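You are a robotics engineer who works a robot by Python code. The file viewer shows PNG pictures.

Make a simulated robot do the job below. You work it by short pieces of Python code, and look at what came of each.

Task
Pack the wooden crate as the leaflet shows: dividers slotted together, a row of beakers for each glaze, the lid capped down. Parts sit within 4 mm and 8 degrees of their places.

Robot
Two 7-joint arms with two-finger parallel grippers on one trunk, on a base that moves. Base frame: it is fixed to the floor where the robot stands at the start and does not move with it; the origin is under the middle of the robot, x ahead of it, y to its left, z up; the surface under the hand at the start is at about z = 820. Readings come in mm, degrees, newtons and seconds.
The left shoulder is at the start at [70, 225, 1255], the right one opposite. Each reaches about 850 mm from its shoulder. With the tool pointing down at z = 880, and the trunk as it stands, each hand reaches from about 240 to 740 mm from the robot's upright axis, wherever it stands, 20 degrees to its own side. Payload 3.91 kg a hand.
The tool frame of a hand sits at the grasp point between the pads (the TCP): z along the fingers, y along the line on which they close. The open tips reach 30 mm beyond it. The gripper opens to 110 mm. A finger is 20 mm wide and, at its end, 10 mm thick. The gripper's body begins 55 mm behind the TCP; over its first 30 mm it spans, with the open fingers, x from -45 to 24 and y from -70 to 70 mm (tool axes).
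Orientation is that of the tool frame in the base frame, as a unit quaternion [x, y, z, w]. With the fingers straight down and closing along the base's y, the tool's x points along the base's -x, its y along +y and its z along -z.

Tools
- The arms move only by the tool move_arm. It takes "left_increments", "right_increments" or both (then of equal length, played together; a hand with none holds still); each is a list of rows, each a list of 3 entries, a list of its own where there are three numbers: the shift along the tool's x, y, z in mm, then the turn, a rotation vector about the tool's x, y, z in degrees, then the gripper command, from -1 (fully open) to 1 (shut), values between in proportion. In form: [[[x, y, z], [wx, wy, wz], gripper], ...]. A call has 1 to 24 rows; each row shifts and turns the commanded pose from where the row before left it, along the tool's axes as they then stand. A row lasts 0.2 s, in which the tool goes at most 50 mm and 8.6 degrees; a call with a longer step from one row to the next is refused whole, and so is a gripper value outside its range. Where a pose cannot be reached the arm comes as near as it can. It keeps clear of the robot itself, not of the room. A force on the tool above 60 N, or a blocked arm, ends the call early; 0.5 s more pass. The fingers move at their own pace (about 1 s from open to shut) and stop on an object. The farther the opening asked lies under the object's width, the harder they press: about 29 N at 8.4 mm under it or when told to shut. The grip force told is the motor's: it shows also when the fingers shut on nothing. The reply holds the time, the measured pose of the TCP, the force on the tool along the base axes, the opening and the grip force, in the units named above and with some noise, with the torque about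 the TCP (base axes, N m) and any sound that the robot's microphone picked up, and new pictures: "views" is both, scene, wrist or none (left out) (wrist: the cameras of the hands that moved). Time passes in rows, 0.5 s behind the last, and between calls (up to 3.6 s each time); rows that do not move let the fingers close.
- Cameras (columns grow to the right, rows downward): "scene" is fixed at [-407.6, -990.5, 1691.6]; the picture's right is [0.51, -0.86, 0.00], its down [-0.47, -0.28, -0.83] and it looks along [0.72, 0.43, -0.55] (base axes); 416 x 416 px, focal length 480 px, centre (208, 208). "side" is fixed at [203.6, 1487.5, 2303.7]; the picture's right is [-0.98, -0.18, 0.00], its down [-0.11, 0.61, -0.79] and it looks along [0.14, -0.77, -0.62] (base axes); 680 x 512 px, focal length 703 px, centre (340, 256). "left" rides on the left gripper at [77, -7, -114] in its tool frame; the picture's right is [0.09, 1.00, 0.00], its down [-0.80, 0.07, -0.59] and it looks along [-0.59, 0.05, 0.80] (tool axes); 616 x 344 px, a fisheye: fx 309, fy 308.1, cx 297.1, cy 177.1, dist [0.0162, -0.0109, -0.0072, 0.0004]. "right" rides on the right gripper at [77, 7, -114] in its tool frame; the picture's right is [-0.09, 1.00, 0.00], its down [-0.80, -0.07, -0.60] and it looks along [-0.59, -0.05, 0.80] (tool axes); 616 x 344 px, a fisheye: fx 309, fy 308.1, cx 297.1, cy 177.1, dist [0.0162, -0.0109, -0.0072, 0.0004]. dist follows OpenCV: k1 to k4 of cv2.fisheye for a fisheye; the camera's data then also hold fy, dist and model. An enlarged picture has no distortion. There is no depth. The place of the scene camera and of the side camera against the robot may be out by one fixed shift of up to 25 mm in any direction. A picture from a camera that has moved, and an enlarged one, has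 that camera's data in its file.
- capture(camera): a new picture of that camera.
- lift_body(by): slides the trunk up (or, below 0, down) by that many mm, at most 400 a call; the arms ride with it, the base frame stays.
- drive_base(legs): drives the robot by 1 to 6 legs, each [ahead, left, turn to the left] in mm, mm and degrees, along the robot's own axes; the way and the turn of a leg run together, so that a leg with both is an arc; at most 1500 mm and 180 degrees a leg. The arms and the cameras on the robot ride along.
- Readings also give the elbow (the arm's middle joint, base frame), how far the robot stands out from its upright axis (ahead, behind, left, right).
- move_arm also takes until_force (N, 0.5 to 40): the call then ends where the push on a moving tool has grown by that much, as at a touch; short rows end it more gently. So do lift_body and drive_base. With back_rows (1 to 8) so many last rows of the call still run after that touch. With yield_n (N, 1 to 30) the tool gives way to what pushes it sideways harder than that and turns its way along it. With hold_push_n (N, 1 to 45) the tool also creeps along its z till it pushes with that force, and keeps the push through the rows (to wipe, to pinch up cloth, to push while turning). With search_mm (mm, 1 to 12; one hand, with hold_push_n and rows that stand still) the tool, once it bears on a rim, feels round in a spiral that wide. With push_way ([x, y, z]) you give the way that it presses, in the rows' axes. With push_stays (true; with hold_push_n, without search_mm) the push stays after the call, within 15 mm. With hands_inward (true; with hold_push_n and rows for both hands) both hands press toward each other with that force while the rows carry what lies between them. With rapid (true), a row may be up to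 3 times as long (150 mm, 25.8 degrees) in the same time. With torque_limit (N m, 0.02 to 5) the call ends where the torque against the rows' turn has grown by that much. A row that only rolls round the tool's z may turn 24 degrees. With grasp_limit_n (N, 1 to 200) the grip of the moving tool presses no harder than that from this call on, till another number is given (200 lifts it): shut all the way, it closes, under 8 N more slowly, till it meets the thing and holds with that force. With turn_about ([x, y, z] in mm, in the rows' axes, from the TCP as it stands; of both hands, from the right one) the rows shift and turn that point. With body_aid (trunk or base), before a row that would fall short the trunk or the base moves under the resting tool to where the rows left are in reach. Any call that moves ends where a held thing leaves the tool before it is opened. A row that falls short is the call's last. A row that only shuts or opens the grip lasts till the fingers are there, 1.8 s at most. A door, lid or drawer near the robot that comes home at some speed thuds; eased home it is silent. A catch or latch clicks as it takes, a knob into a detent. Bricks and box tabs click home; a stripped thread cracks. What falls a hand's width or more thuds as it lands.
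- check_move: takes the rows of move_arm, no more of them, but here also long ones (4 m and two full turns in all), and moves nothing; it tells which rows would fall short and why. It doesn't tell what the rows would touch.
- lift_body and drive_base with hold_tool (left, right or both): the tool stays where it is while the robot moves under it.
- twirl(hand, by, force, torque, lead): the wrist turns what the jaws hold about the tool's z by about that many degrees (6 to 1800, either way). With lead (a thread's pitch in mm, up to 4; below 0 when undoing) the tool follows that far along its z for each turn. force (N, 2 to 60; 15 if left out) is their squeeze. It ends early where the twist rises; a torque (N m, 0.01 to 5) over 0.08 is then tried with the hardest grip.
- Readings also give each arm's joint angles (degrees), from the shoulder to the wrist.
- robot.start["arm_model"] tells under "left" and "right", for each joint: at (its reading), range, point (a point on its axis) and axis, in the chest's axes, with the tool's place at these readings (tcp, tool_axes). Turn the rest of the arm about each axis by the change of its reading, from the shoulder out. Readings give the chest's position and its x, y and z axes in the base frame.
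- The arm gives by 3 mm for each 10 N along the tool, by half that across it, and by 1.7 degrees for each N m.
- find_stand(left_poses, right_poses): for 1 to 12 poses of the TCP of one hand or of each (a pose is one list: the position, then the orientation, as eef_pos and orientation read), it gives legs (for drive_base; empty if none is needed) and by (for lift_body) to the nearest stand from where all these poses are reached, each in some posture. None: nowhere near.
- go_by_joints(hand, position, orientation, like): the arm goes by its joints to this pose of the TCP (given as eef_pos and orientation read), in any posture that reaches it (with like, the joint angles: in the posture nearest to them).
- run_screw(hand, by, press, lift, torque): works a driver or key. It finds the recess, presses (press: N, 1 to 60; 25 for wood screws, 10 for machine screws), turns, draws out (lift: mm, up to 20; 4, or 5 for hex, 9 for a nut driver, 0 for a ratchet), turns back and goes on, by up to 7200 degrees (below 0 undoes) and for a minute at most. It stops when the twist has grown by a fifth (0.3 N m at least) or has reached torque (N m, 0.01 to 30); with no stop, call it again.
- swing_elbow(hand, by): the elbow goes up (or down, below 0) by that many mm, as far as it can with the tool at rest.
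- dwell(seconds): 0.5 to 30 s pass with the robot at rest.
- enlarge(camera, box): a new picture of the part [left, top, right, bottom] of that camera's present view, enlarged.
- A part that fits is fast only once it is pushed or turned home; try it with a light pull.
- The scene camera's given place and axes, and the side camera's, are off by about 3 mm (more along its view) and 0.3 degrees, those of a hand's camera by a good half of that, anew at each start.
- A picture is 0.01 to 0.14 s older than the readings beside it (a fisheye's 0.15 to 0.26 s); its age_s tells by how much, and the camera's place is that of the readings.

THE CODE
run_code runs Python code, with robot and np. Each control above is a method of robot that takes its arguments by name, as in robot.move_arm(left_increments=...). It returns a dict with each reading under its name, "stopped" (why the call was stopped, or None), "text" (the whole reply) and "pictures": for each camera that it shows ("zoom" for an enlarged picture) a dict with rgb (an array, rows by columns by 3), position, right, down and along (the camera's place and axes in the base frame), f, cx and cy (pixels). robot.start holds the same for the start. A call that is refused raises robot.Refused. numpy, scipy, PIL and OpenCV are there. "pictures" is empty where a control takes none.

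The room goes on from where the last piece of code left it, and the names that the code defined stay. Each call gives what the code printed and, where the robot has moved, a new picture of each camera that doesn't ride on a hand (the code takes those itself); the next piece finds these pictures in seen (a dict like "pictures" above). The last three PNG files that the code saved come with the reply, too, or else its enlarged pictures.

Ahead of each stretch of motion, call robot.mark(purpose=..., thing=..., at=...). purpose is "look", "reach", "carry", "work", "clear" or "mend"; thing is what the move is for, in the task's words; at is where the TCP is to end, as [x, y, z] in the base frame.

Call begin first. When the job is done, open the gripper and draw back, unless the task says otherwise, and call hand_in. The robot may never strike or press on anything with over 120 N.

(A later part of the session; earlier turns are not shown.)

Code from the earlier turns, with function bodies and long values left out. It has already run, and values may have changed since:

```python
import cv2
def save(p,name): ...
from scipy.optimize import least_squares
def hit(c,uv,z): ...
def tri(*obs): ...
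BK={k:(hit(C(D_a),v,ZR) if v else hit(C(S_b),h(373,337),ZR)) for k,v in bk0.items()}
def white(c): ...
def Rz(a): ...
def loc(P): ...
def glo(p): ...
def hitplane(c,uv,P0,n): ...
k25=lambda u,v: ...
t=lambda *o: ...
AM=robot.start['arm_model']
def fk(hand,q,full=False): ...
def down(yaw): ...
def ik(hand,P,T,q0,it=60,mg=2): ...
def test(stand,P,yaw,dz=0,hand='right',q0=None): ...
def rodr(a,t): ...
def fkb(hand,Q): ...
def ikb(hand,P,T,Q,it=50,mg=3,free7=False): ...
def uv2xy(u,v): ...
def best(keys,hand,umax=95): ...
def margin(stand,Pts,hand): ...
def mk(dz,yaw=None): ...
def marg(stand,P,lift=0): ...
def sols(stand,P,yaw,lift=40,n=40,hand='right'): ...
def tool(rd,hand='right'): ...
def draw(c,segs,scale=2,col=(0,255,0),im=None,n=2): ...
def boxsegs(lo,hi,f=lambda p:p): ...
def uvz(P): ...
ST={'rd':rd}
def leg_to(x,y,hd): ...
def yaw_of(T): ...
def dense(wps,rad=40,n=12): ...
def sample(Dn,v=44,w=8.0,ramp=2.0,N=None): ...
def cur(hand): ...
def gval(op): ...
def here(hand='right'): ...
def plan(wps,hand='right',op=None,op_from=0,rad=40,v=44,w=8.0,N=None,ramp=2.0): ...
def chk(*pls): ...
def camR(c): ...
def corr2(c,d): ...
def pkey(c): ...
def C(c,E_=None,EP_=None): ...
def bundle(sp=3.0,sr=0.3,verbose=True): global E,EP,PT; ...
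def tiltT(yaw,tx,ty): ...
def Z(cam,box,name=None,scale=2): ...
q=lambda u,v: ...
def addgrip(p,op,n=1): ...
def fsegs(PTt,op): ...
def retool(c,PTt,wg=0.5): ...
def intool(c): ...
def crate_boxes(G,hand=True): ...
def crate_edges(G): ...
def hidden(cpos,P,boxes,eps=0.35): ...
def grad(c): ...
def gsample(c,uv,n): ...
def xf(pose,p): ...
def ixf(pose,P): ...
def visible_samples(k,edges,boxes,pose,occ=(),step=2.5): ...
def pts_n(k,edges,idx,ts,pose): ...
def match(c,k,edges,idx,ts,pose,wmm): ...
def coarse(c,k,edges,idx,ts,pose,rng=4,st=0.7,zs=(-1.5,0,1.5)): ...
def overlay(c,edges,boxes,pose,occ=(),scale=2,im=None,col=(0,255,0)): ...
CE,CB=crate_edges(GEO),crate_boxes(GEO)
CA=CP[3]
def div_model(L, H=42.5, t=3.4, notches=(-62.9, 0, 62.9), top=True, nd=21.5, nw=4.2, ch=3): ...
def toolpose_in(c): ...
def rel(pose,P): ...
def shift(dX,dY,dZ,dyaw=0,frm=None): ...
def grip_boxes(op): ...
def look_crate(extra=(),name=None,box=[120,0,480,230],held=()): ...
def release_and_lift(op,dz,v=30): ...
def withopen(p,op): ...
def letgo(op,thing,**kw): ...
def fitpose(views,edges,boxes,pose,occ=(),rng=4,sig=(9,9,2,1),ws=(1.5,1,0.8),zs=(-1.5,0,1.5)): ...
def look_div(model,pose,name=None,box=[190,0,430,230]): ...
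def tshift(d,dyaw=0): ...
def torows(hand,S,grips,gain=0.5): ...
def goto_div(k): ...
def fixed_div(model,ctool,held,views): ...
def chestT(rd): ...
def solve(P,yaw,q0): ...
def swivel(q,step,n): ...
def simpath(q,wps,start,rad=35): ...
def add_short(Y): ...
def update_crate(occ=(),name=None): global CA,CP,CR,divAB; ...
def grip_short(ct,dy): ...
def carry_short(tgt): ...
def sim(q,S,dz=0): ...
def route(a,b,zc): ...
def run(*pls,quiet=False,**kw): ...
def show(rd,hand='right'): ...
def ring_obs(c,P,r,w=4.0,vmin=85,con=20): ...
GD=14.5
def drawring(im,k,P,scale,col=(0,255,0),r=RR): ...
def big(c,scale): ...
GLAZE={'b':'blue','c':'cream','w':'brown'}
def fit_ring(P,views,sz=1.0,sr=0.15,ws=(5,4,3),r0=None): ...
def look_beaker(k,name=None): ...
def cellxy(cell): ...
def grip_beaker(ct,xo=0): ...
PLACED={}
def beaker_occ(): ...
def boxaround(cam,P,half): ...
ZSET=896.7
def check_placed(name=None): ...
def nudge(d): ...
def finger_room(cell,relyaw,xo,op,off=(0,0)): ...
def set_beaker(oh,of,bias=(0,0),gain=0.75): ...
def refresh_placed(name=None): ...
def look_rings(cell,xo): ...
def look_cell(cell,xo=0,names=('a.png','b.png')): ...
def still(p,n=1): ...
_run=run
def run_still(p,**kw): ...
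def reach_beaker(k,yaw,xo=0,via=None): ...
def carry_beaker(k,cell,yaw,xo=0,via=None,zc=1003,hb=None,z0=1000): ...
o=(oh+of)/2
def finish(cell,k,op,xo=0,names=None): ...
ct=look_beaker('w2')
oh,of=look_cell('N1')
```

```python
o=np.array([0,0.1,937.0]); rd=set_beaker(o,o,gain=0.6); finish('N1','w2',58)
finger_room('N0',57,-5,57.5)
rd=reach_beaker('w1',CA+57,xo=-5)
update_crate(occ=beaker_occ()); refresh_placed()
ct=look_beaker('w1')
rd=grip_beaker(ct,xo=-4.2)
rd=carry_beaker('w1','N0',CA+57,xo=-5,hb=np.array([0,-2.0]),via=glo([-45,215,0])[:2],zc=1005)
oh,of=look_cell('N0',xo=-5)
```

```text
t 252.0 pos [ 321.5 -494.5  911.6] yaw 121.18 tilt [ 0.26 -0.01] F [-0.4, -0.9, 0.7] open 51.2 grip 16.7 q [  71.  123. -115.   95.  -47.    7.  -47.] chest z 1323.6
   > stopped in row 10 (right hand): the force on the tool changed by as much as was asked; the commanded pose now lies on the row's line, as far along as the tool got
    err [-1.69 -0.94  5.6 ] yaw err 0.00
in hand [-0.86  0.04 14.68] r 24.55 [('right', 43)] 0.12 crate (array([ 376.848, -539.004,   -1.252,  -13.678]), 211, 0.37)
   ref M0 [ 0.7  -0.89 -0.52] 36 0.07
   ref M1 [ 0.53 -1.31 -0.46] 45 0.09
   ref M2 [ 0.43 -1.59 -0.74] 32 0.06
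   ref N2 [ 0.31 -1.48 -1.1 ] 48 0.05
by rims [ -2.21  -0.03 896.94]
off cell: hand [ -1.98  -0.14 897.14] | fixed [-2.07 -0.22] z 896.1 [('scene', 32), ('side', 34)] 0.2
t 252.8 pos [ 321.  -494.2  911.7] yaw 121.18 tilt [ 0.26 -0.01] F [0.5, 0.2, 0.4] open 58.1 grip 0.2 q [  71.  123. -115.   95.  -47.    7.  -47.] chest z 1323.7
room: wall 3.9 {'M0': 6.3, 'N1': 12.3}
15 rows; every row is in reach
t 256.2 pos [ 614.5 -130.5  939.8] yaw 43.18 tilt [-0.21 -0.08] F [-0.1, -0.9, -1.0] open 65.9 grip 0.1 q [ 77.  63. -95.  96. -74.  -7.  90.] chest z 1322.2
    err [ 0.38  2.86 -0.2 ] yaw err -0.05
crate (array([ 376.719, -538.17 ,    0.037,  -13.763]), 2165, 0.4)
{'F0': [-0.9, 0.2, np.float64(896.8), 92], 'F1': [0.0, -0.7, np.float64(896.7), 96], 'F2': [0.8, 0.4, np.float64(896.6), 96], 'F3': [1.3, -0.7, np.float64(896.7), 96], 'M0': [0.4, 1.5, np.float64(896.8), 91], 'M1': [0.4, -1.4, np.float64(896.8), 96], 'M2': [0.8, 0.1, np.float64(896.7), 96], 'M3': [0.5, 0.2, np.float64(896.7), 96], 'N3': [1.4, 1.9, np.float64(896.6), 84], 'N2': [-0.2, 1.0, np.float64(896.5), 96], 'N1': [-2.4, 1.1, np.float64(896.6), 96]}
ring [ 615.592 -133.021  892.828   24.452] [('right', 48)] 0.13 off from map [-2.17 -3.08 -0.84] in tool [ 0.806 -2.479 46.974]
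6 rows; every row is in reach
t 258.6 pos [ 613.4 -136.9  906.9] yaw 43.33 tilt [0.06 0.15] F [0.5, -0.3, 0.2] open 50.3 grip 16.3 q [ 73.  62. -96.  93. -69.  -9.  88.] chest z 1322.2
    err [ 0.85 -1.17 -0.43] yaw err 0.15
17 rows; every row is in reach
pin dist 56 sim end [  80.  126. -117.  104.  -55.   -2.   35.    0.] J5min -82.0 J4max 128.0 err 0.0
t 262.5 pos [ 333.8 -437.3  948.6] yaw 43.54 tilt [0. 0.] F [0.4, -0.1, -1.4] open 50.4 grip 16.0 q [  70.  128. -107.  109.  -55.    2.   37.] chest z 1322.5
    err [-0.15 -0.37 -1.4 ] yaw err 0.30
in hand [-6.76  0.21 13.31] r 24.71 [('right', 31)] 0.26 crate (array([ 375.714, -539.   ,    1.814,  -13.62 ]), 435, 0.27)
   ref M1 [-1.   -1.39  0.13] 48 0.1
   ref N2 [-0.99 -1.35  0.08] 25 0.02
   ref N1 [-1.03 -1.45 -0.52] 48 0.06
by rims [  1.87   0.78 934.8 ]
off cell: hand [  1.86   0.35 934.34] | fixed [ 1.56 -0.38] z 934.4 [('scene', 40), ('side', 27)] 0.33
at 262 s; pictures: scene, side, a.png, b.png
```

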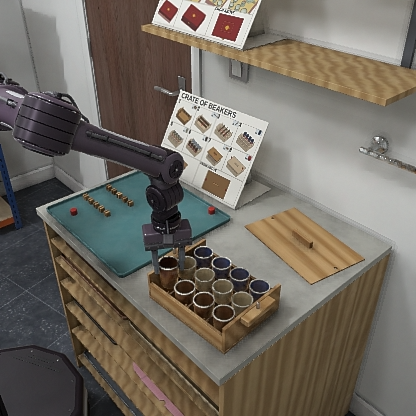

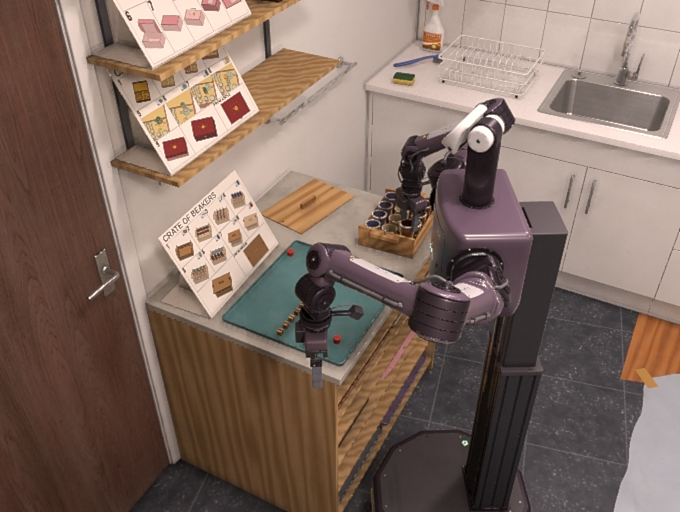

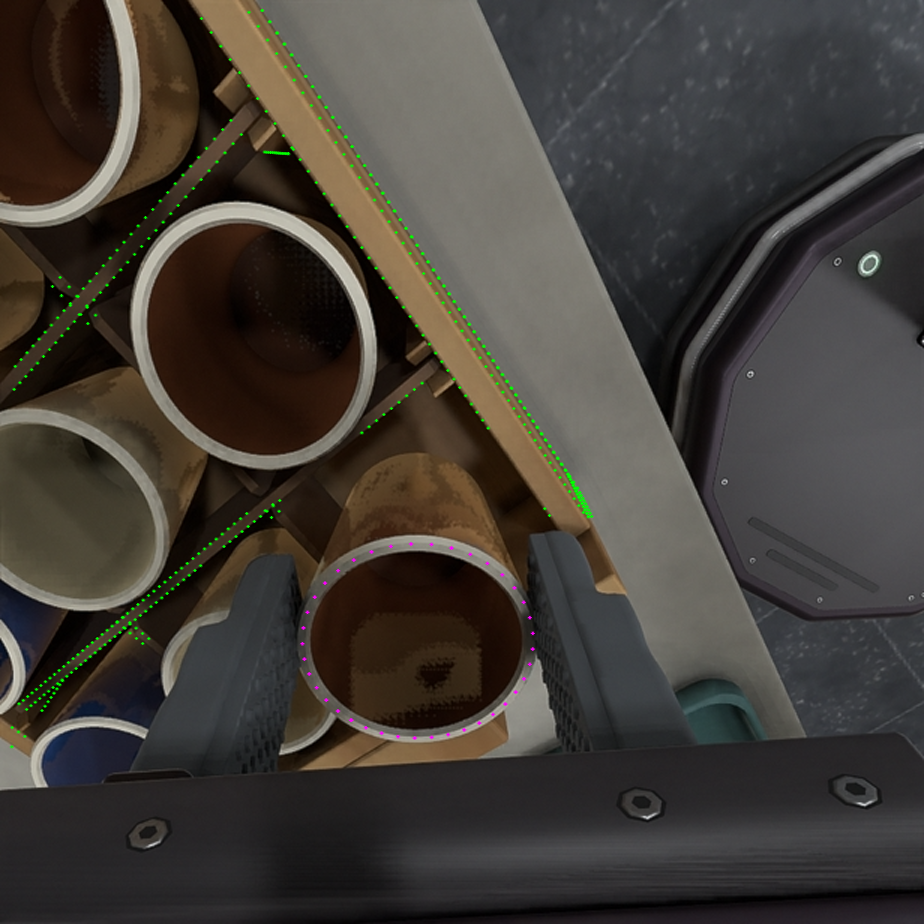

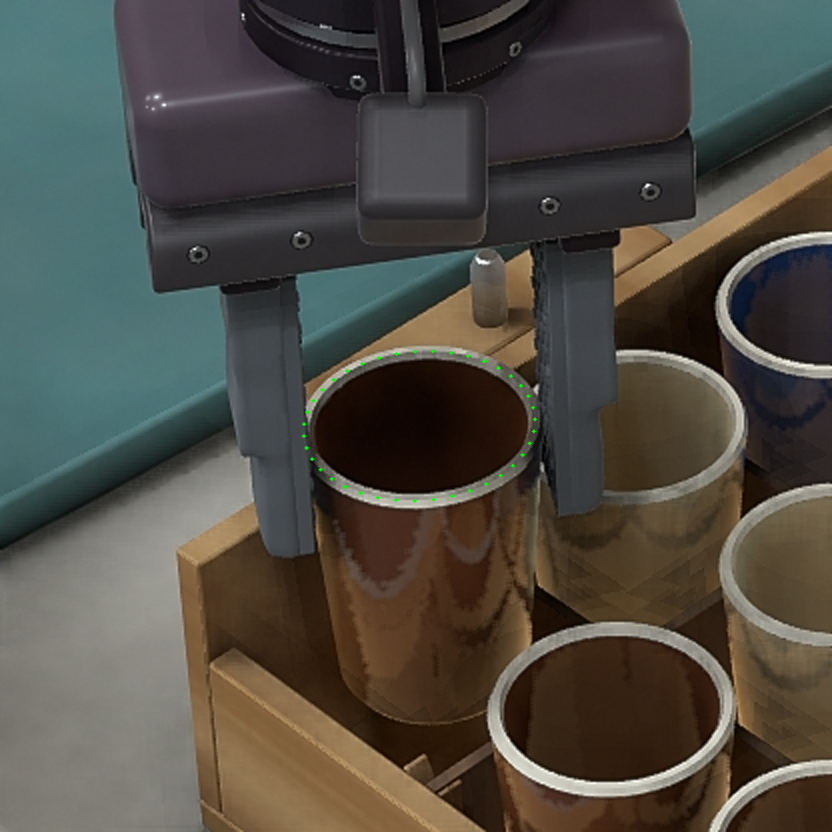

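```python
o=(oh+of)/2; print(o)
set_beaker(o,o,gain=0.6)
finish('N0','w1',57.5,xo=-6)
print(here())
```

```text
[  1.709  -0.015 934.363]
t 265.2 pos [ 333.3 -436.9  911. ] yaw 43.54 tilt [-0.15  0.06] F [-0.1, -0.1, -0.9] open 50.4 grip 16.4 q [  71.  124. -114.  105.  -48.    0.   38.] chest z 1322.4
   > stopped in row 10 (right hand): the force on the tool changed by as much as was asked; the commanded pose now lies on the row's line, as far along as the tool got
    err [0.49 0.15 3.56] yaw err 0.00
in hand [-7.14  0.25 13.9 ] r 24.64 [('right', 40)] 0.2 crate (array([ 376.549, -539.252,    1.995,  -13.633]), 297, 0.34)
   ref M1 [-0.01 -1.73  0.35] 33 0.1
   ref N1 [ 0.12 -1.77 -0.21] 48 0.06
by rims [  0.13   1.36 896.38]
off cell: hand [  0.33   1.03 895.66] | fixed [-0.07  0.26] z 896.7 [('scene', 40), ('side', 27)] 0.31
t 266.0 pos [ 333.6 -436.8  911.1] yaw 42.82 tilt [-0.04  0.11] F [0.4, 0.3, -0.4] open 57.5 grip 0.1 q [  71.  124. -114.  105.  -48.    0.   38.] chest z 1322.4
[ 333.6   -436.8    911.1     42.815]
at 266 s; pictures: scene, side, 443_zoom.png, 444_zoom.png, 445_zoom.png
```

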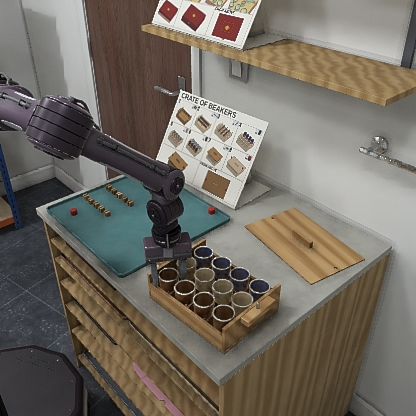

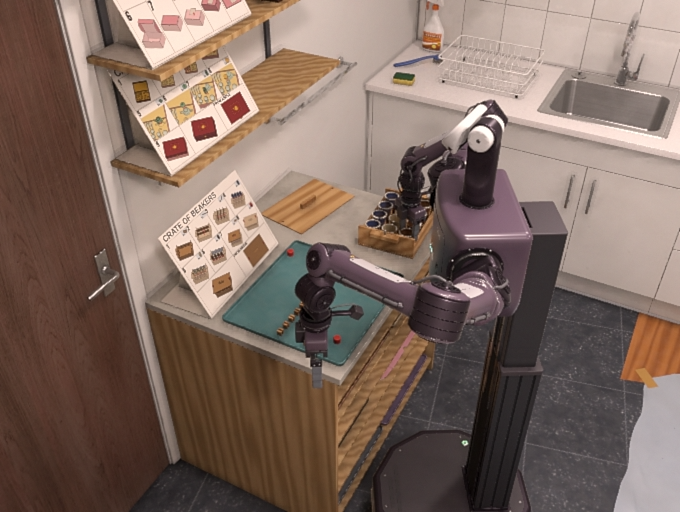

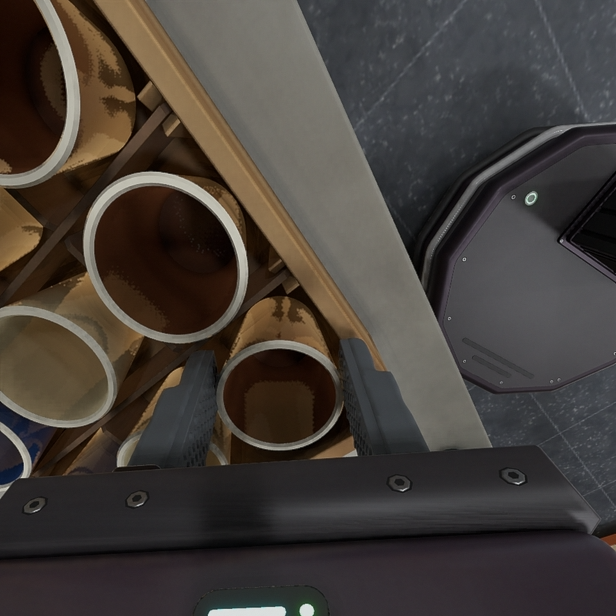

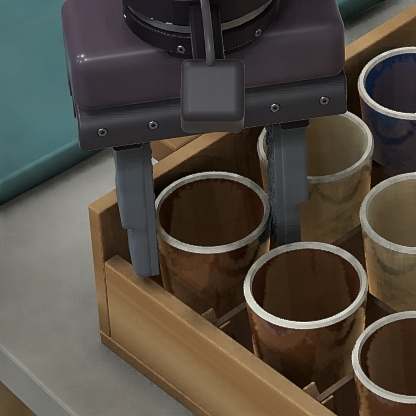

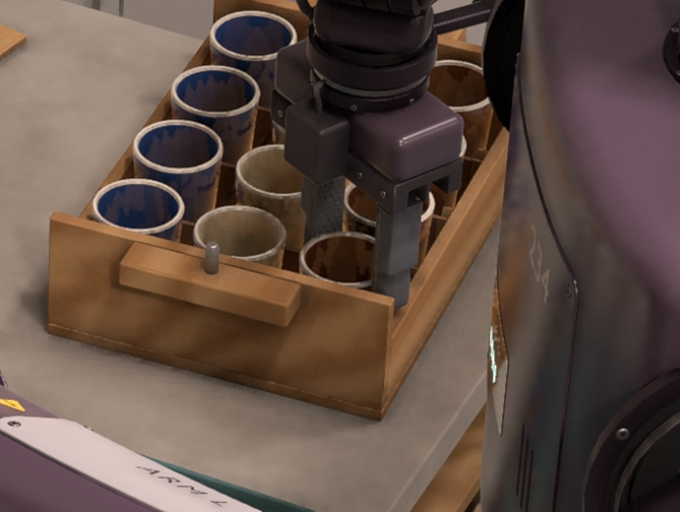

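```python
import inspect
a=Z('scene',[160,150,250,205],'leaf.png',scale=2.2)
b=Z('scene',[240,195,372,295],'lid_s.png',scale=2.2)
c=Z('side',[255,170,360,240],'lid_d.png',scale=1.4)
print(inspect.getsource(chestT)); print(AM['right']['range'])
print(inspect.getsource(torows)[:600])
T=np.array([[727.5,-640,855],[727.5,-640,960],[376.7,-538.2,935],[376.7,-538.2,1000],[491.5,50,855],[491.5,50,980],[722.5,-331,855],[722.5,-331,980],[410.4,-400.5,935],[343,-675.9,935],[343,-675.9,1000]])
best=[]
for lift in (-40,0,35,70):
  for u in range(0,96,15):
    for v in range(-560,-200,20):
        xy=uv2xy(u,v)
        for hd in range(10,90,4):
            m=marg((xy[0],xy[1],hd),T,lift); best.append((m.min(),lift,u,v,hd,*xy.round(0)))
best.sort(reverse=True)
for r in best[:12]: print(np.round(r,1))
for L in (0,35,70): print([np.round(r,1).tolist() for r in best if r[1]==L and r[2]<=75][:3])
```

```text
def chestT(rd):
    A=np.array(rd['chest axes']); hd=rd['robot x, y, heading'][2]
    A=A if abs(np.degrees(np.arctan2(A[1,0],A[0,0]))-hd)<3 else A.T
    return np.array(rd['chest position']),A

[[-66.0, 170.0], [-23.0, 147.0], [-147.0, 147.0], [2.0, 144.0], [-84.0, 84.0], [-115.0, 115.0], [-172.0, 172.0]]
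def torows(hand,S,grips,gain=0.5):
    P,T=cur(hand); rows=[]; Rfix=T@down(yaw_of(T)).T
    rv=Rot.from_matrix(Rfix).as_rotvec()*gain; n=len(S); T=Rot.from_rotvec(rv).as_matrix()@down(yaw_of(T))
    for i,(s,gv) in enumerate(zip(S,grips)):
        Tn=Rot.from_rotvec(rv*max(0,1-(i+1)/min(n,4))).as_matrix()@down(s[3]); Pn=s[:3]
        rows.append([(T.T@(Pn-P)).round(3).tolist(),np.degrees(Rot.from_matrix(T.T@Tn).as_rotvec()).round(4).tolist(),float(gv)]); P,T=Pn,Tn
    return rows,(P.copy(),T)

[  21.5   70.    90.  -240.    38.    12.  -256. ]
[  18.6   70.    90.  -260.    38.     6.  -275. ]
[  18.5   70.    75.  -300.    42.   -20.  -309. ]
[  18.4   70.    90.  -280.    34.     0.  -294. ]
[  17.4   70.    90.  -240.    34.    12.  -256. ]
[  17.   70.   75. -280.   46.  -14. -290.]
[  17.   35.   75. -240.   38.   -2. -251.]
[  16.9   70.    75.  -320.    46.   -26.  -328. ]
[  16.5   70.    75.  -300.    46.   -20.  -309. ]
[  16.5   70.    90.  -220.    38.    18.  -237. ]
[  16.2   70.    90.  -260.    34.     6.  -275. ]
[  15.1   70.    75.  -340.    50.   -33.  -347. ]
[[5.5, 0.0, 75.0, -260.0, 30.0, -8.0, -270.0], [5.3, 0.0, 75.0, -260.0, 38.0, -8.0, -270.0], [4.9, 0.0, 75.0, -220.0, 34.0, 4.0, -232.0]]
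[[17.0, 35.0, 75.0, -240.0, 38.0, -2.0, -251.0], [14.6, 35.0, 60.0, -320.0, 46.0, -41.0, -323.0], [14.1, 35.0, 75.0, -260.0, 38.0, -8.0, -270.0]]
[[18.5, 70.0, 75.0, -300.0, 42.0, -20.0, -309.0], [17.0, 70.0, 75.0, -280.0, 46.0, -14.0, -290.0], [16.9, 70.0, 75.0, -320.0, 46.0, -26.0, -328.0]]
at 266 s; pictures: leaf.png, lid_s.png, lid_d.png
```

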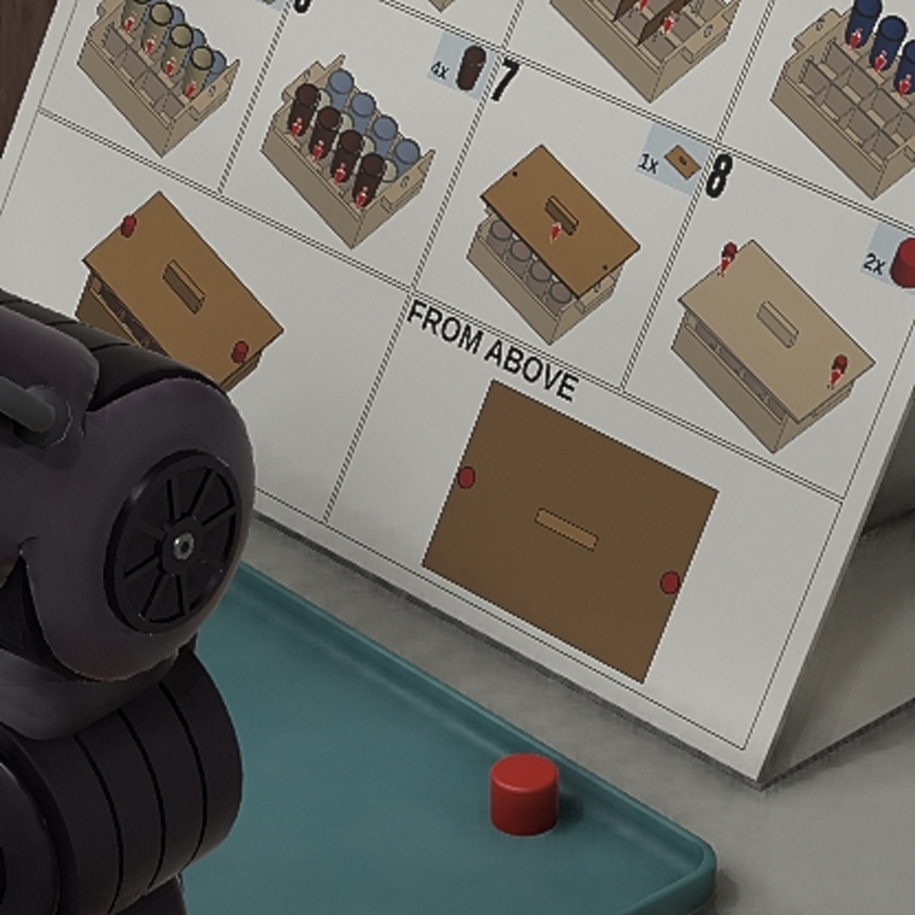

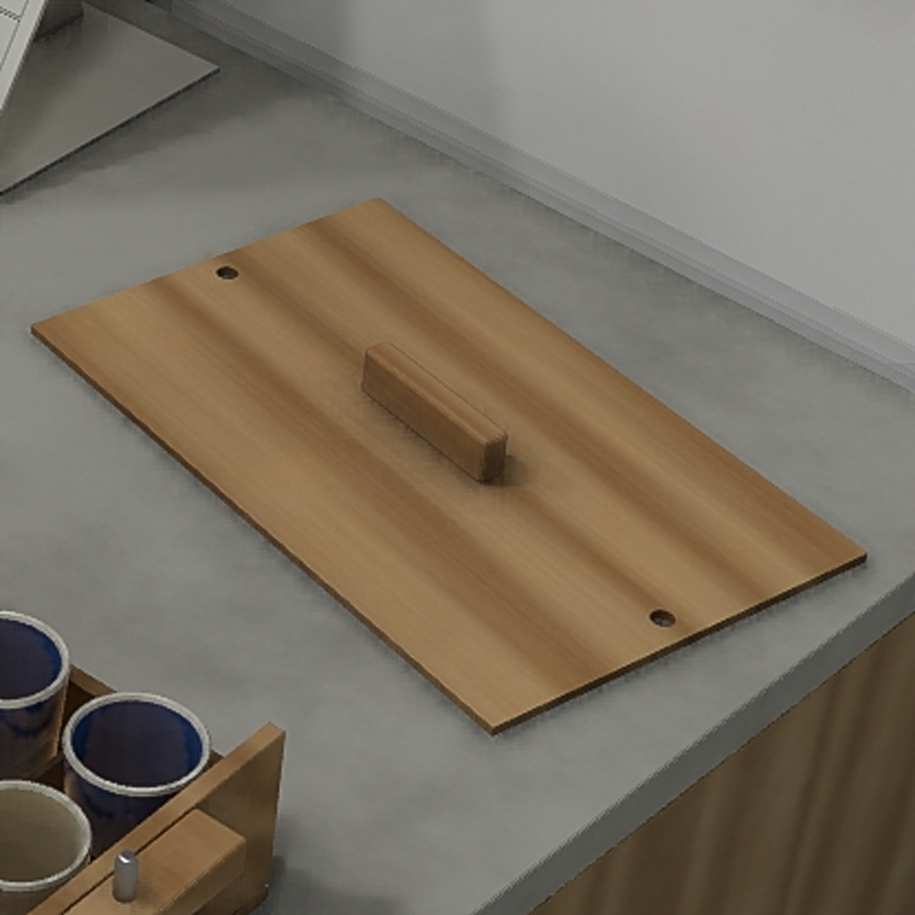

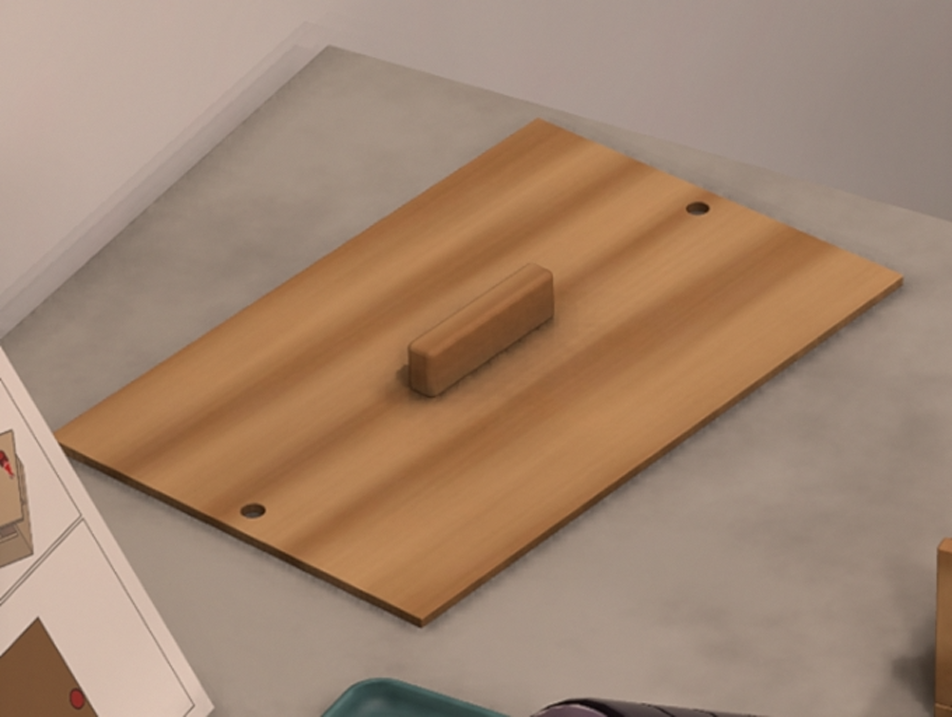

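```python
def s_(u,v,k): return ((u+.5)/k-.5,(v+.5)/k-.5)
B_,C_=C(b),C(c)
pp={'NL':((31,326),(421,621)),'NR':((494,727),(903,277)),'FR':((867,555),(538,118)),'hL':((227,272.5),(253,511)),'hR':((662,618.5),(698,208.5))}
for k,(p1,p2) in pp.items(): print(k,tri((B_,s_(*p1,2.2)),(C_,s_(*p2,1.4))))
print(CE[:3],CB[:2],len(CE))
```

```text
NL (array([ 712.712, -456.502,  823.193]), array([0.19, 0.19]))
NR (array([ 566.364, -730.075,  823.521]), array([0.63, 0.63]))
FR (array([ 742.861, -825.161,  823.525]), array([0.11, 0.11]))
hL (array([ 794.807, -515.682,  824.196]), array([0.2, 0.2]))
hR (array([ 660.67 , -765.581,  824.098]), array([0.18, 0.18]))
[(array([-100.921, -132.268,  827.149]), array([-100.921,  132.268,  827.149])), (array([-100.921, -132.268,  827.149]), array([ 100.921, -132.268,  827.149])), (array([-100.921,  132.268,  827.149]), array([100.921, 132.268, 827.149]))] [(array([-100.921, -132.268,  821.149]), array([100.921, 132.268, 827.149])), (array([  93.023, -124.369,  827.149]), array([100.921, 124.369, 872.805]))] 204
at 266 s; pictures: none, as the robot has not moved
```

```python
def circ(cx,cy,z,r,n=12):
    A=np.linspace(0,2*np.pi,n+1); rr=r*2/(1+np.cos(np.pi/n))
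    P=np.c_[cx+rr*np.cos(A),cy+rr*np.sin(A),np.full(n+1,z)]; return [(P[i],P[i+1]) for i in range(n)]
def lidmodel(d):
    a,b,th,hy,hr,ha,hb,hh=d
    B=[(np.array([-a,-b,-th]),np.array([a,b,0.])),(np.array([-ha,-hb,0.]),np.array([ha,hb,hh]))]
    E_=[]
    for lo,hi in B: E_+=[(np.array(p,float),np.array(q_,float)) for p,q_ in boxsegs(lo,hi)]
    return E_+circ(0,hy,0,hr)+circ(0,-hy,0,hr),B
LD=np.array([100.4,155,4,141.8,4.9,7,35,22])
LE,LB=lidmodel(LD); LP=np.array([727.7,-640.6,823.8,-28.2])
vs=[Z('scene',[240,200,310,270]),Z('scene',[298,225,368,295]),Z('side',[260,175,355,238])]
for it,w in enumerate((2.5,1.5,1.0,0.8)):
    LE,LB=lidmodel(LD); ks=[C(v) for v in vs]
    ms=[match(v,k,LE,*visible_samples(k,LE,LB,LP,(),step=1.5),LP,w) for v,k in zip(vs,ks)]
    def f(x):
        E_,_=lidmodel(x[4:]); o=np.concatenate([((pts_n(k,E_,m[0],m[1],x[:4])[1]-m[2])*m[3]).sum(1)*m[4] for k,m in zip(ks,ms)])
        return np.r_[np.sign(o)*0.6*np.sqrt(np.log1p((o/0.6)**2)),(x[4:]-LD)/3]
    s=least_squares(f,np.r_[LP,LD]); LP,LD=s.x[:4],s.x[4:]; print(LP.round(2),LD.round(2),len(s.fun),np.median(np.abs(s.fun)).round(2))
LE,LB=lidmodel(LD)
save(overlay(vs[0],LE,LB,LP,(),2.2),'a.png'); save(overlay(vs[2],LE,LB,LP,(),1.5),'b.png')
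p1=Z('scene',boxaround('scene',glo([0,-141.8,910]),22)); p2=Z('side',boxaround('side',glo([0,141.8,910]),22)); p3=Z('scene',boxaround('scene',xf(LP,np.array([0,-141.8,0])),22))
save(np.hstack([cv2.resize(p['rgb'],(500,int(500*p['rgb'].shape[0]/p['rgb'].shape[1])))[:376] for p in(p1,p2,p3)]),'c.png')
for p in (p1,p2,p3): print(p['rgb'].shape,p['f'])
```

```text
[ 727.89 -640.99  824.02  -28.21] [100.74 155.19   4.38 141.67   4.92   6.64  37.82  21.89] 2471 0.2
[ 727.91 -641.04  824.01  -28.21] [100.73 155.2    4.43 141.68   4.96   6.55  38.4   21.83] 2516 0.21
[ 727.92 -641.04  824.    -28.21] [100.73 155.2    4.42 141.68   4.95   6.47  38.61  21.75] 2508 0.21
[ 727.92 -641.05  823.99  -28.2 ] [100.73 155.19   4.42 141.68   4.95   6.47  38.77  21.74] 2518 0.21
(416, 416, 3) 4533.9
(512, 680, 3) 8184.5
(416, 416, 3) 4533.9
at 266 s; pictures: a.png, b.png, c.png
```

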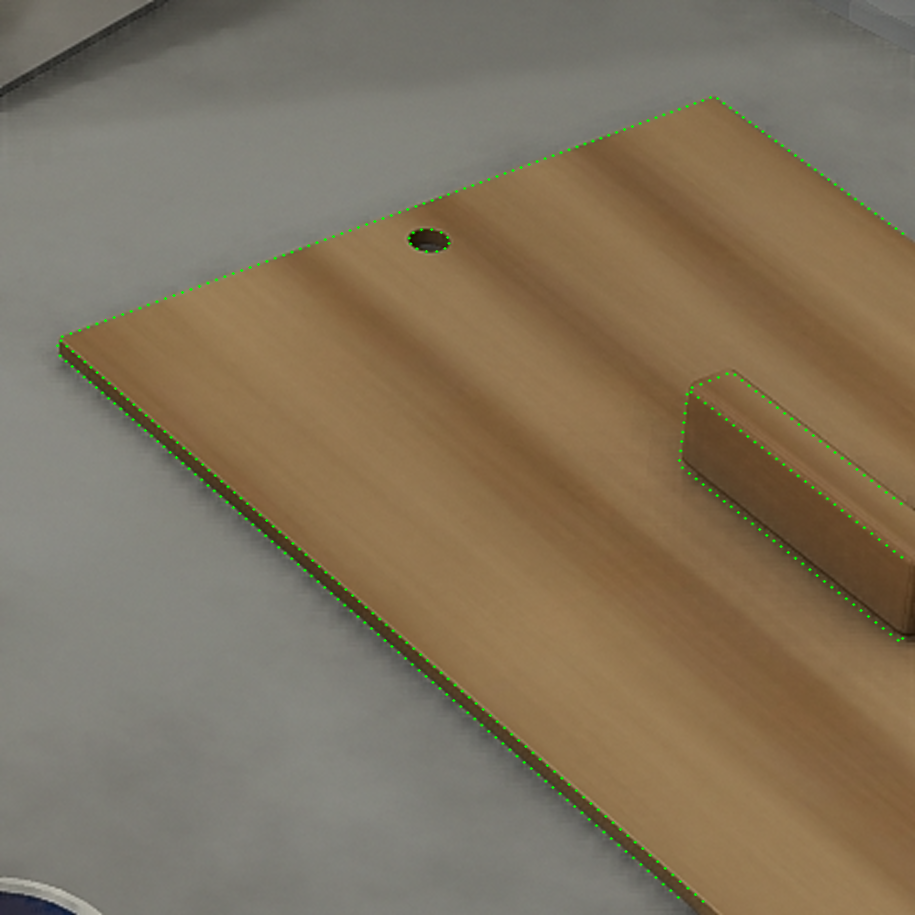

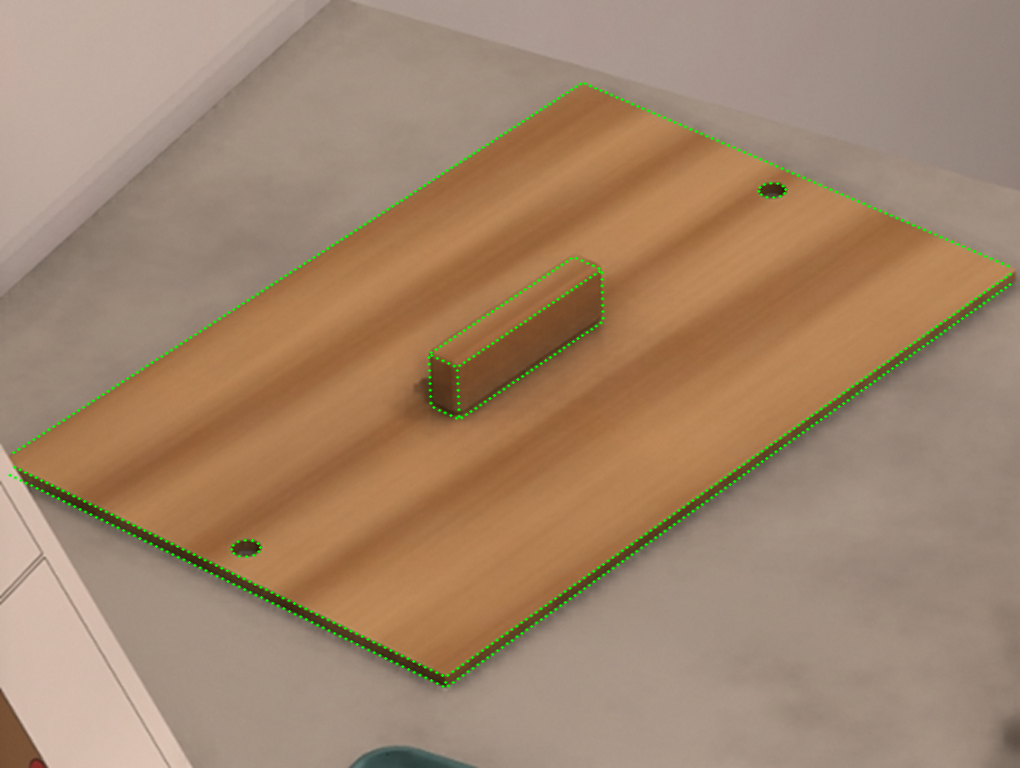

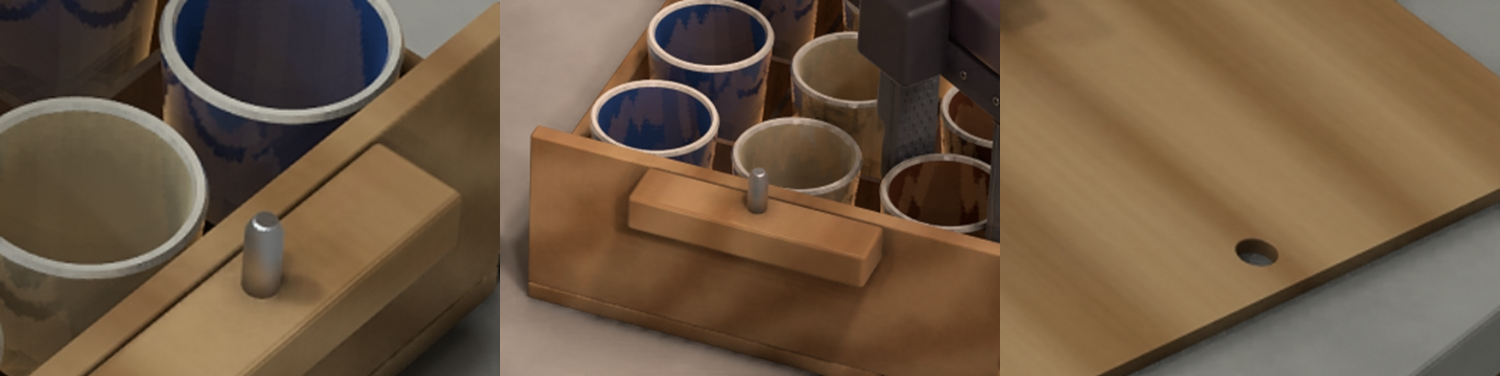

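```python
def simstand(stand,wps,q,dz=0,verbose=True):
    x,y,hd=stand; cR=Rz(hd); cp_=np.array([x,y,ST['rd']['chest position'][2]+dz])+cR@[3,-1.2,0]
    p,T_=fk('right',q); P=cp_+cR@p; cur_=np.r_[P,yaw_of(cR@T_)]; out=[cur_]; worst=0
    if verbose: print('start',cur_.round(0))
    for w in wps:
        w=np.array(w,float); n=int(max(np.linalg.norm(w[:3]-cur_[:3])/12,abs(w[3]-cur_[3])/3))+2; em=0
        for t in np.linspace(0,1,n)[1:]:
            s=cur_+(w-cur_)*t; q,e=ik('right',cR.T@(s[:3]-cp_),cR.T@down(s[3]),q,mg=0.5); em=max(em,e)
        cur_=w; worst=max(worst,em)
        el=cp_+cR@fk('right',q,True)[2][3]
        if verbose: print(w.round(0),q.round(0),'e %.1f'%em,'elbow',el.round(0))
    return worst
q0=np.array(ST['rd']['right_joint angles']); s0=here()
q1=sim(q0,[s0,s0+[0,0,80,0]])[-1]; print(q1.round(1))
W=[[728,-641,930,62],[728,-641,857,62],[728,-641,975,62],[377,-538,975,76],[377,-538,935,76],[377,-538,990,76],[491.5,50,960,60],[491.5,50,856,60],[491.5,50,980,60],[410,-400,980,76],[410,-400,937,76],[410,-400,980,76],[722,-331,960,60],[722,-331,856,60],[722,-331,990,60],[343,-676,990,76],[343,-676,937,76]]
for st in [(-20,-309,42),(-14,-290,46),(-33,-347,50)]:
    print(st,marg(st,T,68).round(0)); simstand(st,W,q1[:7])
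```

```text
[ 68.  131.7 -98.4 111.7 -61.7   4.5  39.1   0. ]
(-20, -309, 42) [ 19.  32.  80.  20.  30.  30.  32.  53.  82. 115.  62.]
start [ 458. -661.  992.   73.]
[ 728. -641.  930.   62.] [  68.   62. -115.   13.  -65.   39.   33.] e 0.3 elbow [ 459. -523. 1257.]
[ 728. -641.  857.   62.] [  54.   56. -128.   10.  -36.   54.   61.] e 0.2 elbow [ 445. -514. 1209.]
[ 728. -641.  975.   62.] [  73.   59. -113.    4.  -77.   36.   21.] e 0.1 elbow [ 466. -508. 1267.]
[ 377. -538.  975.   76.] [  85.  134. -110.  136.  -71.  -14.   55.] e 166.2 elbow [ 187. -730. 1333.]
[ 377. -538.  935.   76.] [  86.  131. -120.  131.  -63.  -19.   51.] e 0.0 elbow [ 204. -729. 1325.]
[ 377. -538.  990.   76.] [  85.  135. -106.  138.  -74.  -12.   56.] e 0.0 elbow [ 182. -730. 1336.]
[492.  50. 960.  60.] [  85.   -2. -111.   32.  -74.   15.  109.] e 0.3 elbow [ 382. -209. 1291.]
[492.  50. 856.  60.] [  73.  -14. -146.   15.  -51.   41.  125.] e 0.6 elbow [ 328. -187. 1224.]
[492.  50. 980.  60.] [  92.   -1. -123.   41.  -69.   26.  118.] e 0.3 elbow [ 388. -212. 1323.]
[ 410. -400.  980.   76.] [ 110.  101. -128.  135.  -80.  -15.   89.] e 0.0 elbow [ 353. -675. 1297.]
[ 410. -400.  937.   76.] [ 106.   97. -135.  130.  -68.  -20.   86.] e 0.0 elbow [ 367. -665. 1303.]
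[ 410. -400.  980.   76.] [ 110.  101. -128.  135.  -80.  -15.   89.] e 0.0 elbow [ 353. -675. 1297.]
[ 722. -331.  960.   60.] [  96.   50. -130.   53.  -62.   24.   80.] e 0.3 elbow [ 480. -456. 1332.]
[ 722. -331.  856.   60.] [  78.   41. -130.   37.  -50.   29.   82.] e 0.3 elbow [ 475. -414. 1262.]
[ 722. -331.  990.   60.] [ 100.   51. -131.   55.  -66.   24.   79.] e 0.2 elbow [ 478. -463. 1347.]
[ 343. -676.  990.   76.] [  47.  146. -108.  127.  -36.    6.   34.] e 0.3 elbow [ 168. -685. 1482.]
[ 343. -676.  937.   76.] [  52.  138. -117.  122.  -31.    0.   33.] e 0.2 elbow [ 197. -704. 1446.]
(-14, -290, 46) [17. 43. 80. 16. 64. 64. 55. 74. 76. 61. 61.]
start [ 487. -608.  992.   77.]
[ 728. -641.  930.   62.] [  63.   71. -109.   18.  -64.   38.   32.] e 0.3 elbow [ 464. -516. 1266.]
[ 728. -641.  857.   62.] [  47.   62. -119.   10.  -36.   54.   58.] e 0.2 elbow [ 454. -498. 1210.]
[ 728. -641.  975.   62.] [  70.   70. -103.   10.  -76.   30.   18.] e 0.2 elbow [ 470. -509. 1279.]
[ 377. -538.  975.   76.] [  70.  142. -108.  136.  -57.   -9.   49.] e 177.9 elbow [ 190. -688. 1395.]
[ 377. -538.  935.   76.] [  72.  137. -117.  131.  -51.  -14.   46.] e 0.0 elbow [ 213. -692. 1377.]
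[ 377. -538.  990.   76.] [  69.  144. -104.  138.  -59.   -7.   49.] e 0.0 elbow [ 182. -687. 1401.]
[492.  50. 960.  60.] [ 82.  14. -96.  51. -79.  -1. 113.] e 0.3 elbow [ 438. -225. 1281.]
[492.  50. 856.  60.] [  72.    6. -102.   33.  -68.    2.  105.] e 0.3 elbow [ 400. -199. 1228.]
[492.  50. 980.  60.] [ 84.  15. -95.  53. -81.  -0. 114.] e 0.3 elbow [ 441. -228. 1290.]
[ 410. -400.  980.   76.] [ 73. 111. -98. 138. -69. -14.  84.] e 0.3 elbow [ 341. -658. 1346.]
[ 410. -400.  937.   76.] [  70.  106. -106.  133.  -60.  -19.   81.] e 0.0 elbow [ 361. -646. 1341.]
[ 410. -400.  980.   76.] [ 73. 111. -99. 138. -69. -14.  84.] e 0.0 elbow [ 341. -658. 1346.]
[ 722. -331.  960.   60.] [ 79.  64. -95.  55. -75.   5.  67.] e 0.3 elbow [ 484. -474. 1295.]
[ 722. -331.  856.   60.] [ 67.  54. -98.  41. -62.  11.  66.] e 0.3 elbow [ 483. -432. 1246.]
[ 722. -331.  990.   60.] [ 83.  66. -94.  57. -80.   3.  68.] e 0.1 elbow [ 483. -480. 1305.]
[ 343. -676.  990.   76.] [  36.  146. -116.  124.  -21.   11.   33.] e 0.3 elbow [ 220. -629. 1512.]
[ 343. -676.  937.   76.] [  42.  137. -123.  119.  -17.    6.   33.] e 0.2 elbow [ 245. -653. 1471.]
(-33, -347, 50) [22. 47. 70. 15. 27. 27. 36. 56. 85. 80. 68.]
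start [ 489. -629.  992.   81.]
[ 728. -641.  930.   62.] [  64.   74. -106.   24.  -64.   33.   36.] e 0.3 elbow [ 456. -554. 1276.]
[ 728. -641.  857.   62.] [  48.   63. -115.   12.  -41.   51.   56.] e 0.2 elbow [ 450. -521. 1214.]
[ 728. -641.  975.   62.] [  73.   79. -101.   26.  -74.   23.   29.] e 0.1 elbow [ 453. -568. 1298.]
[ 377. -538.  975.   76.] [  72.  137. -107.  138.  -61.  -12.   59.] e 0.3 elbow [ 220. -732. 1380.]
[ 377. -538.  935.   76.] [  74.  132. -117.  133.  -53.  -17.   57.] e 0.0 elbow [ 243. -730. 1366.]
[ 377. -538.  990.   76.] [  72.  139. -104.  139.  -63.  -10.   60.] e 0.0 elbow [ 212. -732. 1384.]
[492.  50. 960.  60.] [  82.    0. -105.   20.  -78.   11.  102.] e 0.3 elbow [ 360. -200. 1279.]
[492.  50. 856.  60.] [  74.   -6. -146.   18.  -48.   42.  129.] e 3.7 elbow [ 331. -195. 1228.]
[492.  50. 980.  60.] [  91.    4. -125.   37.  -68.   29.  118.] e 0.9 elbow [ 379. -211. 1320.]
[ 410. -400.  980.   76.] [ 109.  108. -125.  135.  -82.  -16.   91.] e 0.3 elbow [ 361. -678. 1288.]
[ 410. -400.  937.   76.] [ 106.  104. -134.  130.  -70.  -21.   88.] e 0.0 elbow [ 373. -669. 1294.]
[ 410. -400.  980.   76.] [ 109.  108. -125.  135.  -82.  -16.   91.] e 0.0 elbow [ 361. -678. 1288.]
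[ 722. -331.  960.   60.] [  96.   57. -131.   53.  -63.   24.   80.] e 0.3 elbow [ 482. -460. 1330.]
[ 722. -331.  856.   60.] [  77.   48. -129.   38.  -49.   30.   85.] e 0.3 elbow [ 477. -419. 1264.]
[ 722. -331.  990.   60.] [ 101.   58. -131.   55.  -67.   23.   79.] e 0.3 elbow [ 481. -468. 1344.]
[ 343. -676.  990.   76.] [  33.  146. -114.  130.  -19.    7.   41.] e 0.3 elbow [ 231. -662. 1519.]
[ 343. -676.  937.   76.] [  39.  136. -121.  124.  -16.    1.   41.] e 0.2 elbow [ 262. -685. 1476.]
at 266 s; pictures: none, as the robot has not moved
```

```python
T=np.array([[728,-641,857],[728,-641,900],[376.7,-538.2,938],[376.7,-538.2,975],[491.5,50,856],[491.5,50,910],[722.5,-331,856],[722.5,-331,910],[410.4,-400.5,937],[410.4,-400.5,975],[343,-675.9,937],[343,-675.9,975]])
for name,sel in (('all',list(range(12))),('lid',[0,1,2,3]),('no cap1',[0,1,2,3,6,7,8,9,10,11])):
  best=[]
  for lift in (0,35,68):
    for u in (50,65,80):
      for v in range(-760,-140,15):
        xy=uv2xy(u,v)
        for hd in range(0,130,3):
            m=marg((xy[0],xy[1],hd),T[sel],lift); best.append((m.min(),lift,u,v,hd,*xy.round(0)))
  best.sort(reverse=True); print(name)
  for L in (0,35,68): print([np.round(r,1).tolist() for r in best if r[1]==L][:3])
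```

```text
all
[[17.5, 0.0, 50.0, -325.0, 48.0, -52.0, -325.0], [14.7, 0.0, 50.0, -340.0, 48.0, -56.0, -339.0], [13.5, 0.0, 50.0, -355.0, 51.0, -61.0, -353.0]]
[[20.7, 35.0, 65.0, -325.0, 48.0, -37.0, -329.0], [18.6, 35.0, 65.0, -310.0, 48.0, -33.0, -315.0], [18.4, 35.0, 80.0, -265.0, 36.0, -5.0, -277.0]]
[[24.4, 68.0, 80.0, -325.0, 51.0, -23.0, -334.0], [23.8, 68.0, 80.0, -310.0, 51.0, -19.0, -320.0], [23.6, 68.0, 80.0, -310.0, 48.0, -19.0, -320.0]]
lid
[[33.0, 0.0, 80.0, -235.0, 54.0, 4.0, -248.0], [30.8, 0.0, 80.0, -250.0, 57.0, -0.0, -262.0], [30.7, 0.0, 80.0, -205.0, 51.0, 14.0, -220.0]]
[[27.3, 35.0, 80.0, -265.0, 57.0, -5.0, -277.0], [26.4, 35.0, 80.0, -280.0, 60.0, -9.0, -291.0], [26.4, 35.0, 80.0, -295.0, 60.0, -14.0, -305.0]]
[[27.6, 68.0, 80.0, -385.0, 48.0, -42.0, -391.0], [26.5, 68.0, 80.0, -445.0, 60.0, -60.0, -448.0], [26.2, 68.0, 80.0, -340.0, 45.0, -28.0, -348.0]]
no cap1
[[17.5, 0.0, 50.0, -325.0, 48.0, -52.0, -325.0], [16.9, 0.0, 50.0, -340.0, 48.0, -56.0, -339.0], [16.9, 0.0, 50.0, -355.0, 51.0, -61.0, -353.0]]
[[20.7, 35.0, 65.0, -325.0, 48.0, -37.0, -329.0], [19.1, 35.0, 65.0, -340.0, 48.0, -42.0, -344.0], [19.0, 35.0, 65.0, -340.0, 45.0, -42.0, -344.0]]
[[24.9, 68.0, 80.0, -370.0, 51.0, -37.0, -377.0], [24.5, 68.0, 80.0, -340.0, 45.0, -28.0, -348.0], [24.4, 68.0, 80.0, -385.0, 54.0, -42.0, -391.0]]
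at 266 s; pictures: none, as the robot has not moved
```

```python
sd=robot.capture(camera='side')['pictures']['side']; sd['cam']='side'
for uv in [(622,380),(616,480),(636,318),(560,282),(500,440)]: print(uv,hit(C(sd),uv,0).round(0))
ST0=(-23,-334,51); leg=leg_to(*ST0); print(leg)
x0,y0,h0=ST['rd']['robot x, y, heading']; p=np.array([x0,y0,0.]); hd=h0
rp={k:Rz(-h0)@(np.array(ST['rd'][k])-p) for k in('left_eef_pos','right_eef_pos','right_elbow','left_elbow')}
for i in range(100):
    p=p+Rz(hd+leg[2]/200)@[leg[0]/100,leg[1]/100,0]; hd+=leg[2]/100
    if i%20==19: print(p[:2].round(0),'u %.0f'%(p[0]*.952-p[1]*.306),round(hd),{k:(p+Rz(hd)@v).round(0).tolist() for k,v in rp.items()})
W=[[728,-641,900,62],[728,-641,857,62],[728,-641,890,62],[600,-610,970,68],[377,-538,970,76],[377,-538,938,76],[377,-538,975,76],[430,-250,975,70],[491.5,50,900,60],[491.5,50,856,60],[491.5,50,900,60],[440,-250,975,70],[410,-400,975,76],[410,-400,937,76],[410,-400,975,76],[722,-331,920,60],[722,-331,856,60],[722,-331,920,60],[560,-480,985,60],[343,-676,975,76],[343,-676,937,76]]
simstand(ST0,W,q1[:7])
```

```text
(622, 380) [-614. -744.    0.]
(616, 480) [-525. -223.    0.]
(636, 318) [ -731. -1160.     0.]
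(560, 282) [ -392. -1368.     0.]
(500, 440) [ -95. -331.    0.]
[-340.4368630737738, -318.8983829584751, 38.9]
[50. 27.] u 39 20 {'left_eef_pos': [366.0, 408.0, 1172.0], 'right_eef_pos': [357.0, -480.0, 911.0], 'right_elbow': [142.0, -456.0, 1366.0], 'left_elbow': [94.0, 516.0, 1475.0]}
[ 13. -58.] u 31 28 {'left_eef_pos': [275.0, 362.0, 1172.0], 'right_eef_pos': [386.0, -519.0, 911.0], 'right_elbow': [170.0, -524.0, 1366.0], 'left_elbow': [-9.0, 432.0, 1475.0]}
[ -11. -148.] u 35 35 {'left_eef_pos': [191.0, 303.0, 1172.0], 'right_eef_pos': [421.0, -555.0, 911.0], 'right_elbow': [207.0, -589.0, 1366.0], 'left_elbow': [-100.0, 334.0, 1475.0]}
[ -23. -241.] u 51 43 {'left_eef_pos': [116.0, 234.0, 1172.0], 'right_eef_pos': [460.0, -585.0, 911.0], 'right_elbow': [253.0, -648.0, 1366.0], 'left_elbow': [-177.0, 225.0, 1475.0]}
[ -23. -334.] u 80 51 {'left_eef_pos': [51.0, 156.0, 1172.0], 'right_eef_pos': [502.0, -609.0, 911.0], 'right_elbow': [306.0, -700.0, 1366.0], 'left_elbow': [-238.0, 107.0, 1475.0]}
start [ 504. -607.  992.   82.]
[ 728. -641.  900.   62.] [  61.   78. -115.   32.  -50.   38.   48.] e 0.3 elbow [ 461. -553. 1278.]
[ 728. -641.  857.   62.] [  49.   71. -114.   24.  -39.   45.   58.] e 0.0 elbow [ 461. -533. 1241.]
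[ 728. -641.  890.   62.] [  58.   77. -115.   30.  -48.   40.   51.] e 0.0 elbow [ 462. -548. 1271.]
[ 600. -610.  970.   68.] [ 71. 115. -99.  88. -64.   8.  48.] e 0.3 elbow [ 348. -678. 1355.]
[ 377. -538.  970.   76.] [  70.  142. -110.  138.  -56.  -12.   55.] e 0.3 elbow [ 216. -713. 1394.]
[ 377. -538.  938.   76.] [  72.  137. -118.  134.  -51.  -16.   53.] e 0.0 elbow [ 235. -714. 1379.]
[ 377. -538.  975.   76.] [  69.  142. -109.  138.  -57.  -11.   55.] e 0.3 elbow [ 213. -713. 1396.]
[ 430. -250.  975.   70.] [ 80.  74. -97. 123. -77. -11. 118.] e 0.3 elbow [ 476. -524. 1304.]
[492.  50. 900.  60.] [  77.    6. -103.   28.  -72.    7.  106.] e 0.3 elbow [ 387. -203. 1252.]
[492.  50. 856.  60.] [  72.   -5. -122.   11.  -64.   24.  108.] e 0.3 elbow [ 338. -179. 1220.]
[492.  50. 900.  60.] [ 74.  -5. -88.   2. -75.  -3.  88.] e 3.6 elbow [ 339. -171. 1242.]
[ 440. -250.  975.   70.] [  65.   12. -146.    2.  -84.   71.   63.] e 203.2 elbow [ 397. -250. 1182.]
[ 410. -400.  975.   76.] [  48.   34. -146.    2.  -84.   95.   26.] e 253.2 elbow [ 430. -382. 1142.]
[ 410. -400.  937.   76.] [  47.   31. -146.    2.  -84.   91.   29.] e 247.7 elbow [ 421. -374. 1132.]
[ 410. -400.  975.   76.] [  48.   34. -146.    2.  -84.   95.   26.] e 253.2 elbow [ 430. -382. 1142.]
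[ 722. -331.  920.   60.] [ 71.  41. -73.   2. -81.  -4.  40.] e 245.0 elbow [ 480. -362. 1251.]
[ 722. -331.  856.   60.] [ 63.  40. -70.   2. -71.  -3.  40.] e 18.1 elbow [ 470. -363. 1219.]
[ 722. -331.  920.   60.] [ 71.  41. -73.   2. -81.  -4.  40.] e 19.7 elbow [ 480. -362. 1251.]
[ 560. -480.  985.   60.] [  57.   50. -146.    2.  -84.   89.   32.] e 150.1 elbow [ 468. -436. 1201.]
[ 343. -676.  975.   76.] [  39.  146. -120.  127.  -19.    6.   37.] e 167.8 elbow [ 234. -658. 1505.]
[ 343. -676.  937.   76.] [  44.  140. -126.  123.  -17.    2.   36.] e 0.2 elbow [ 253. -675. 1474.]
at 266 s; pictures: none, as the robot has not moved
```

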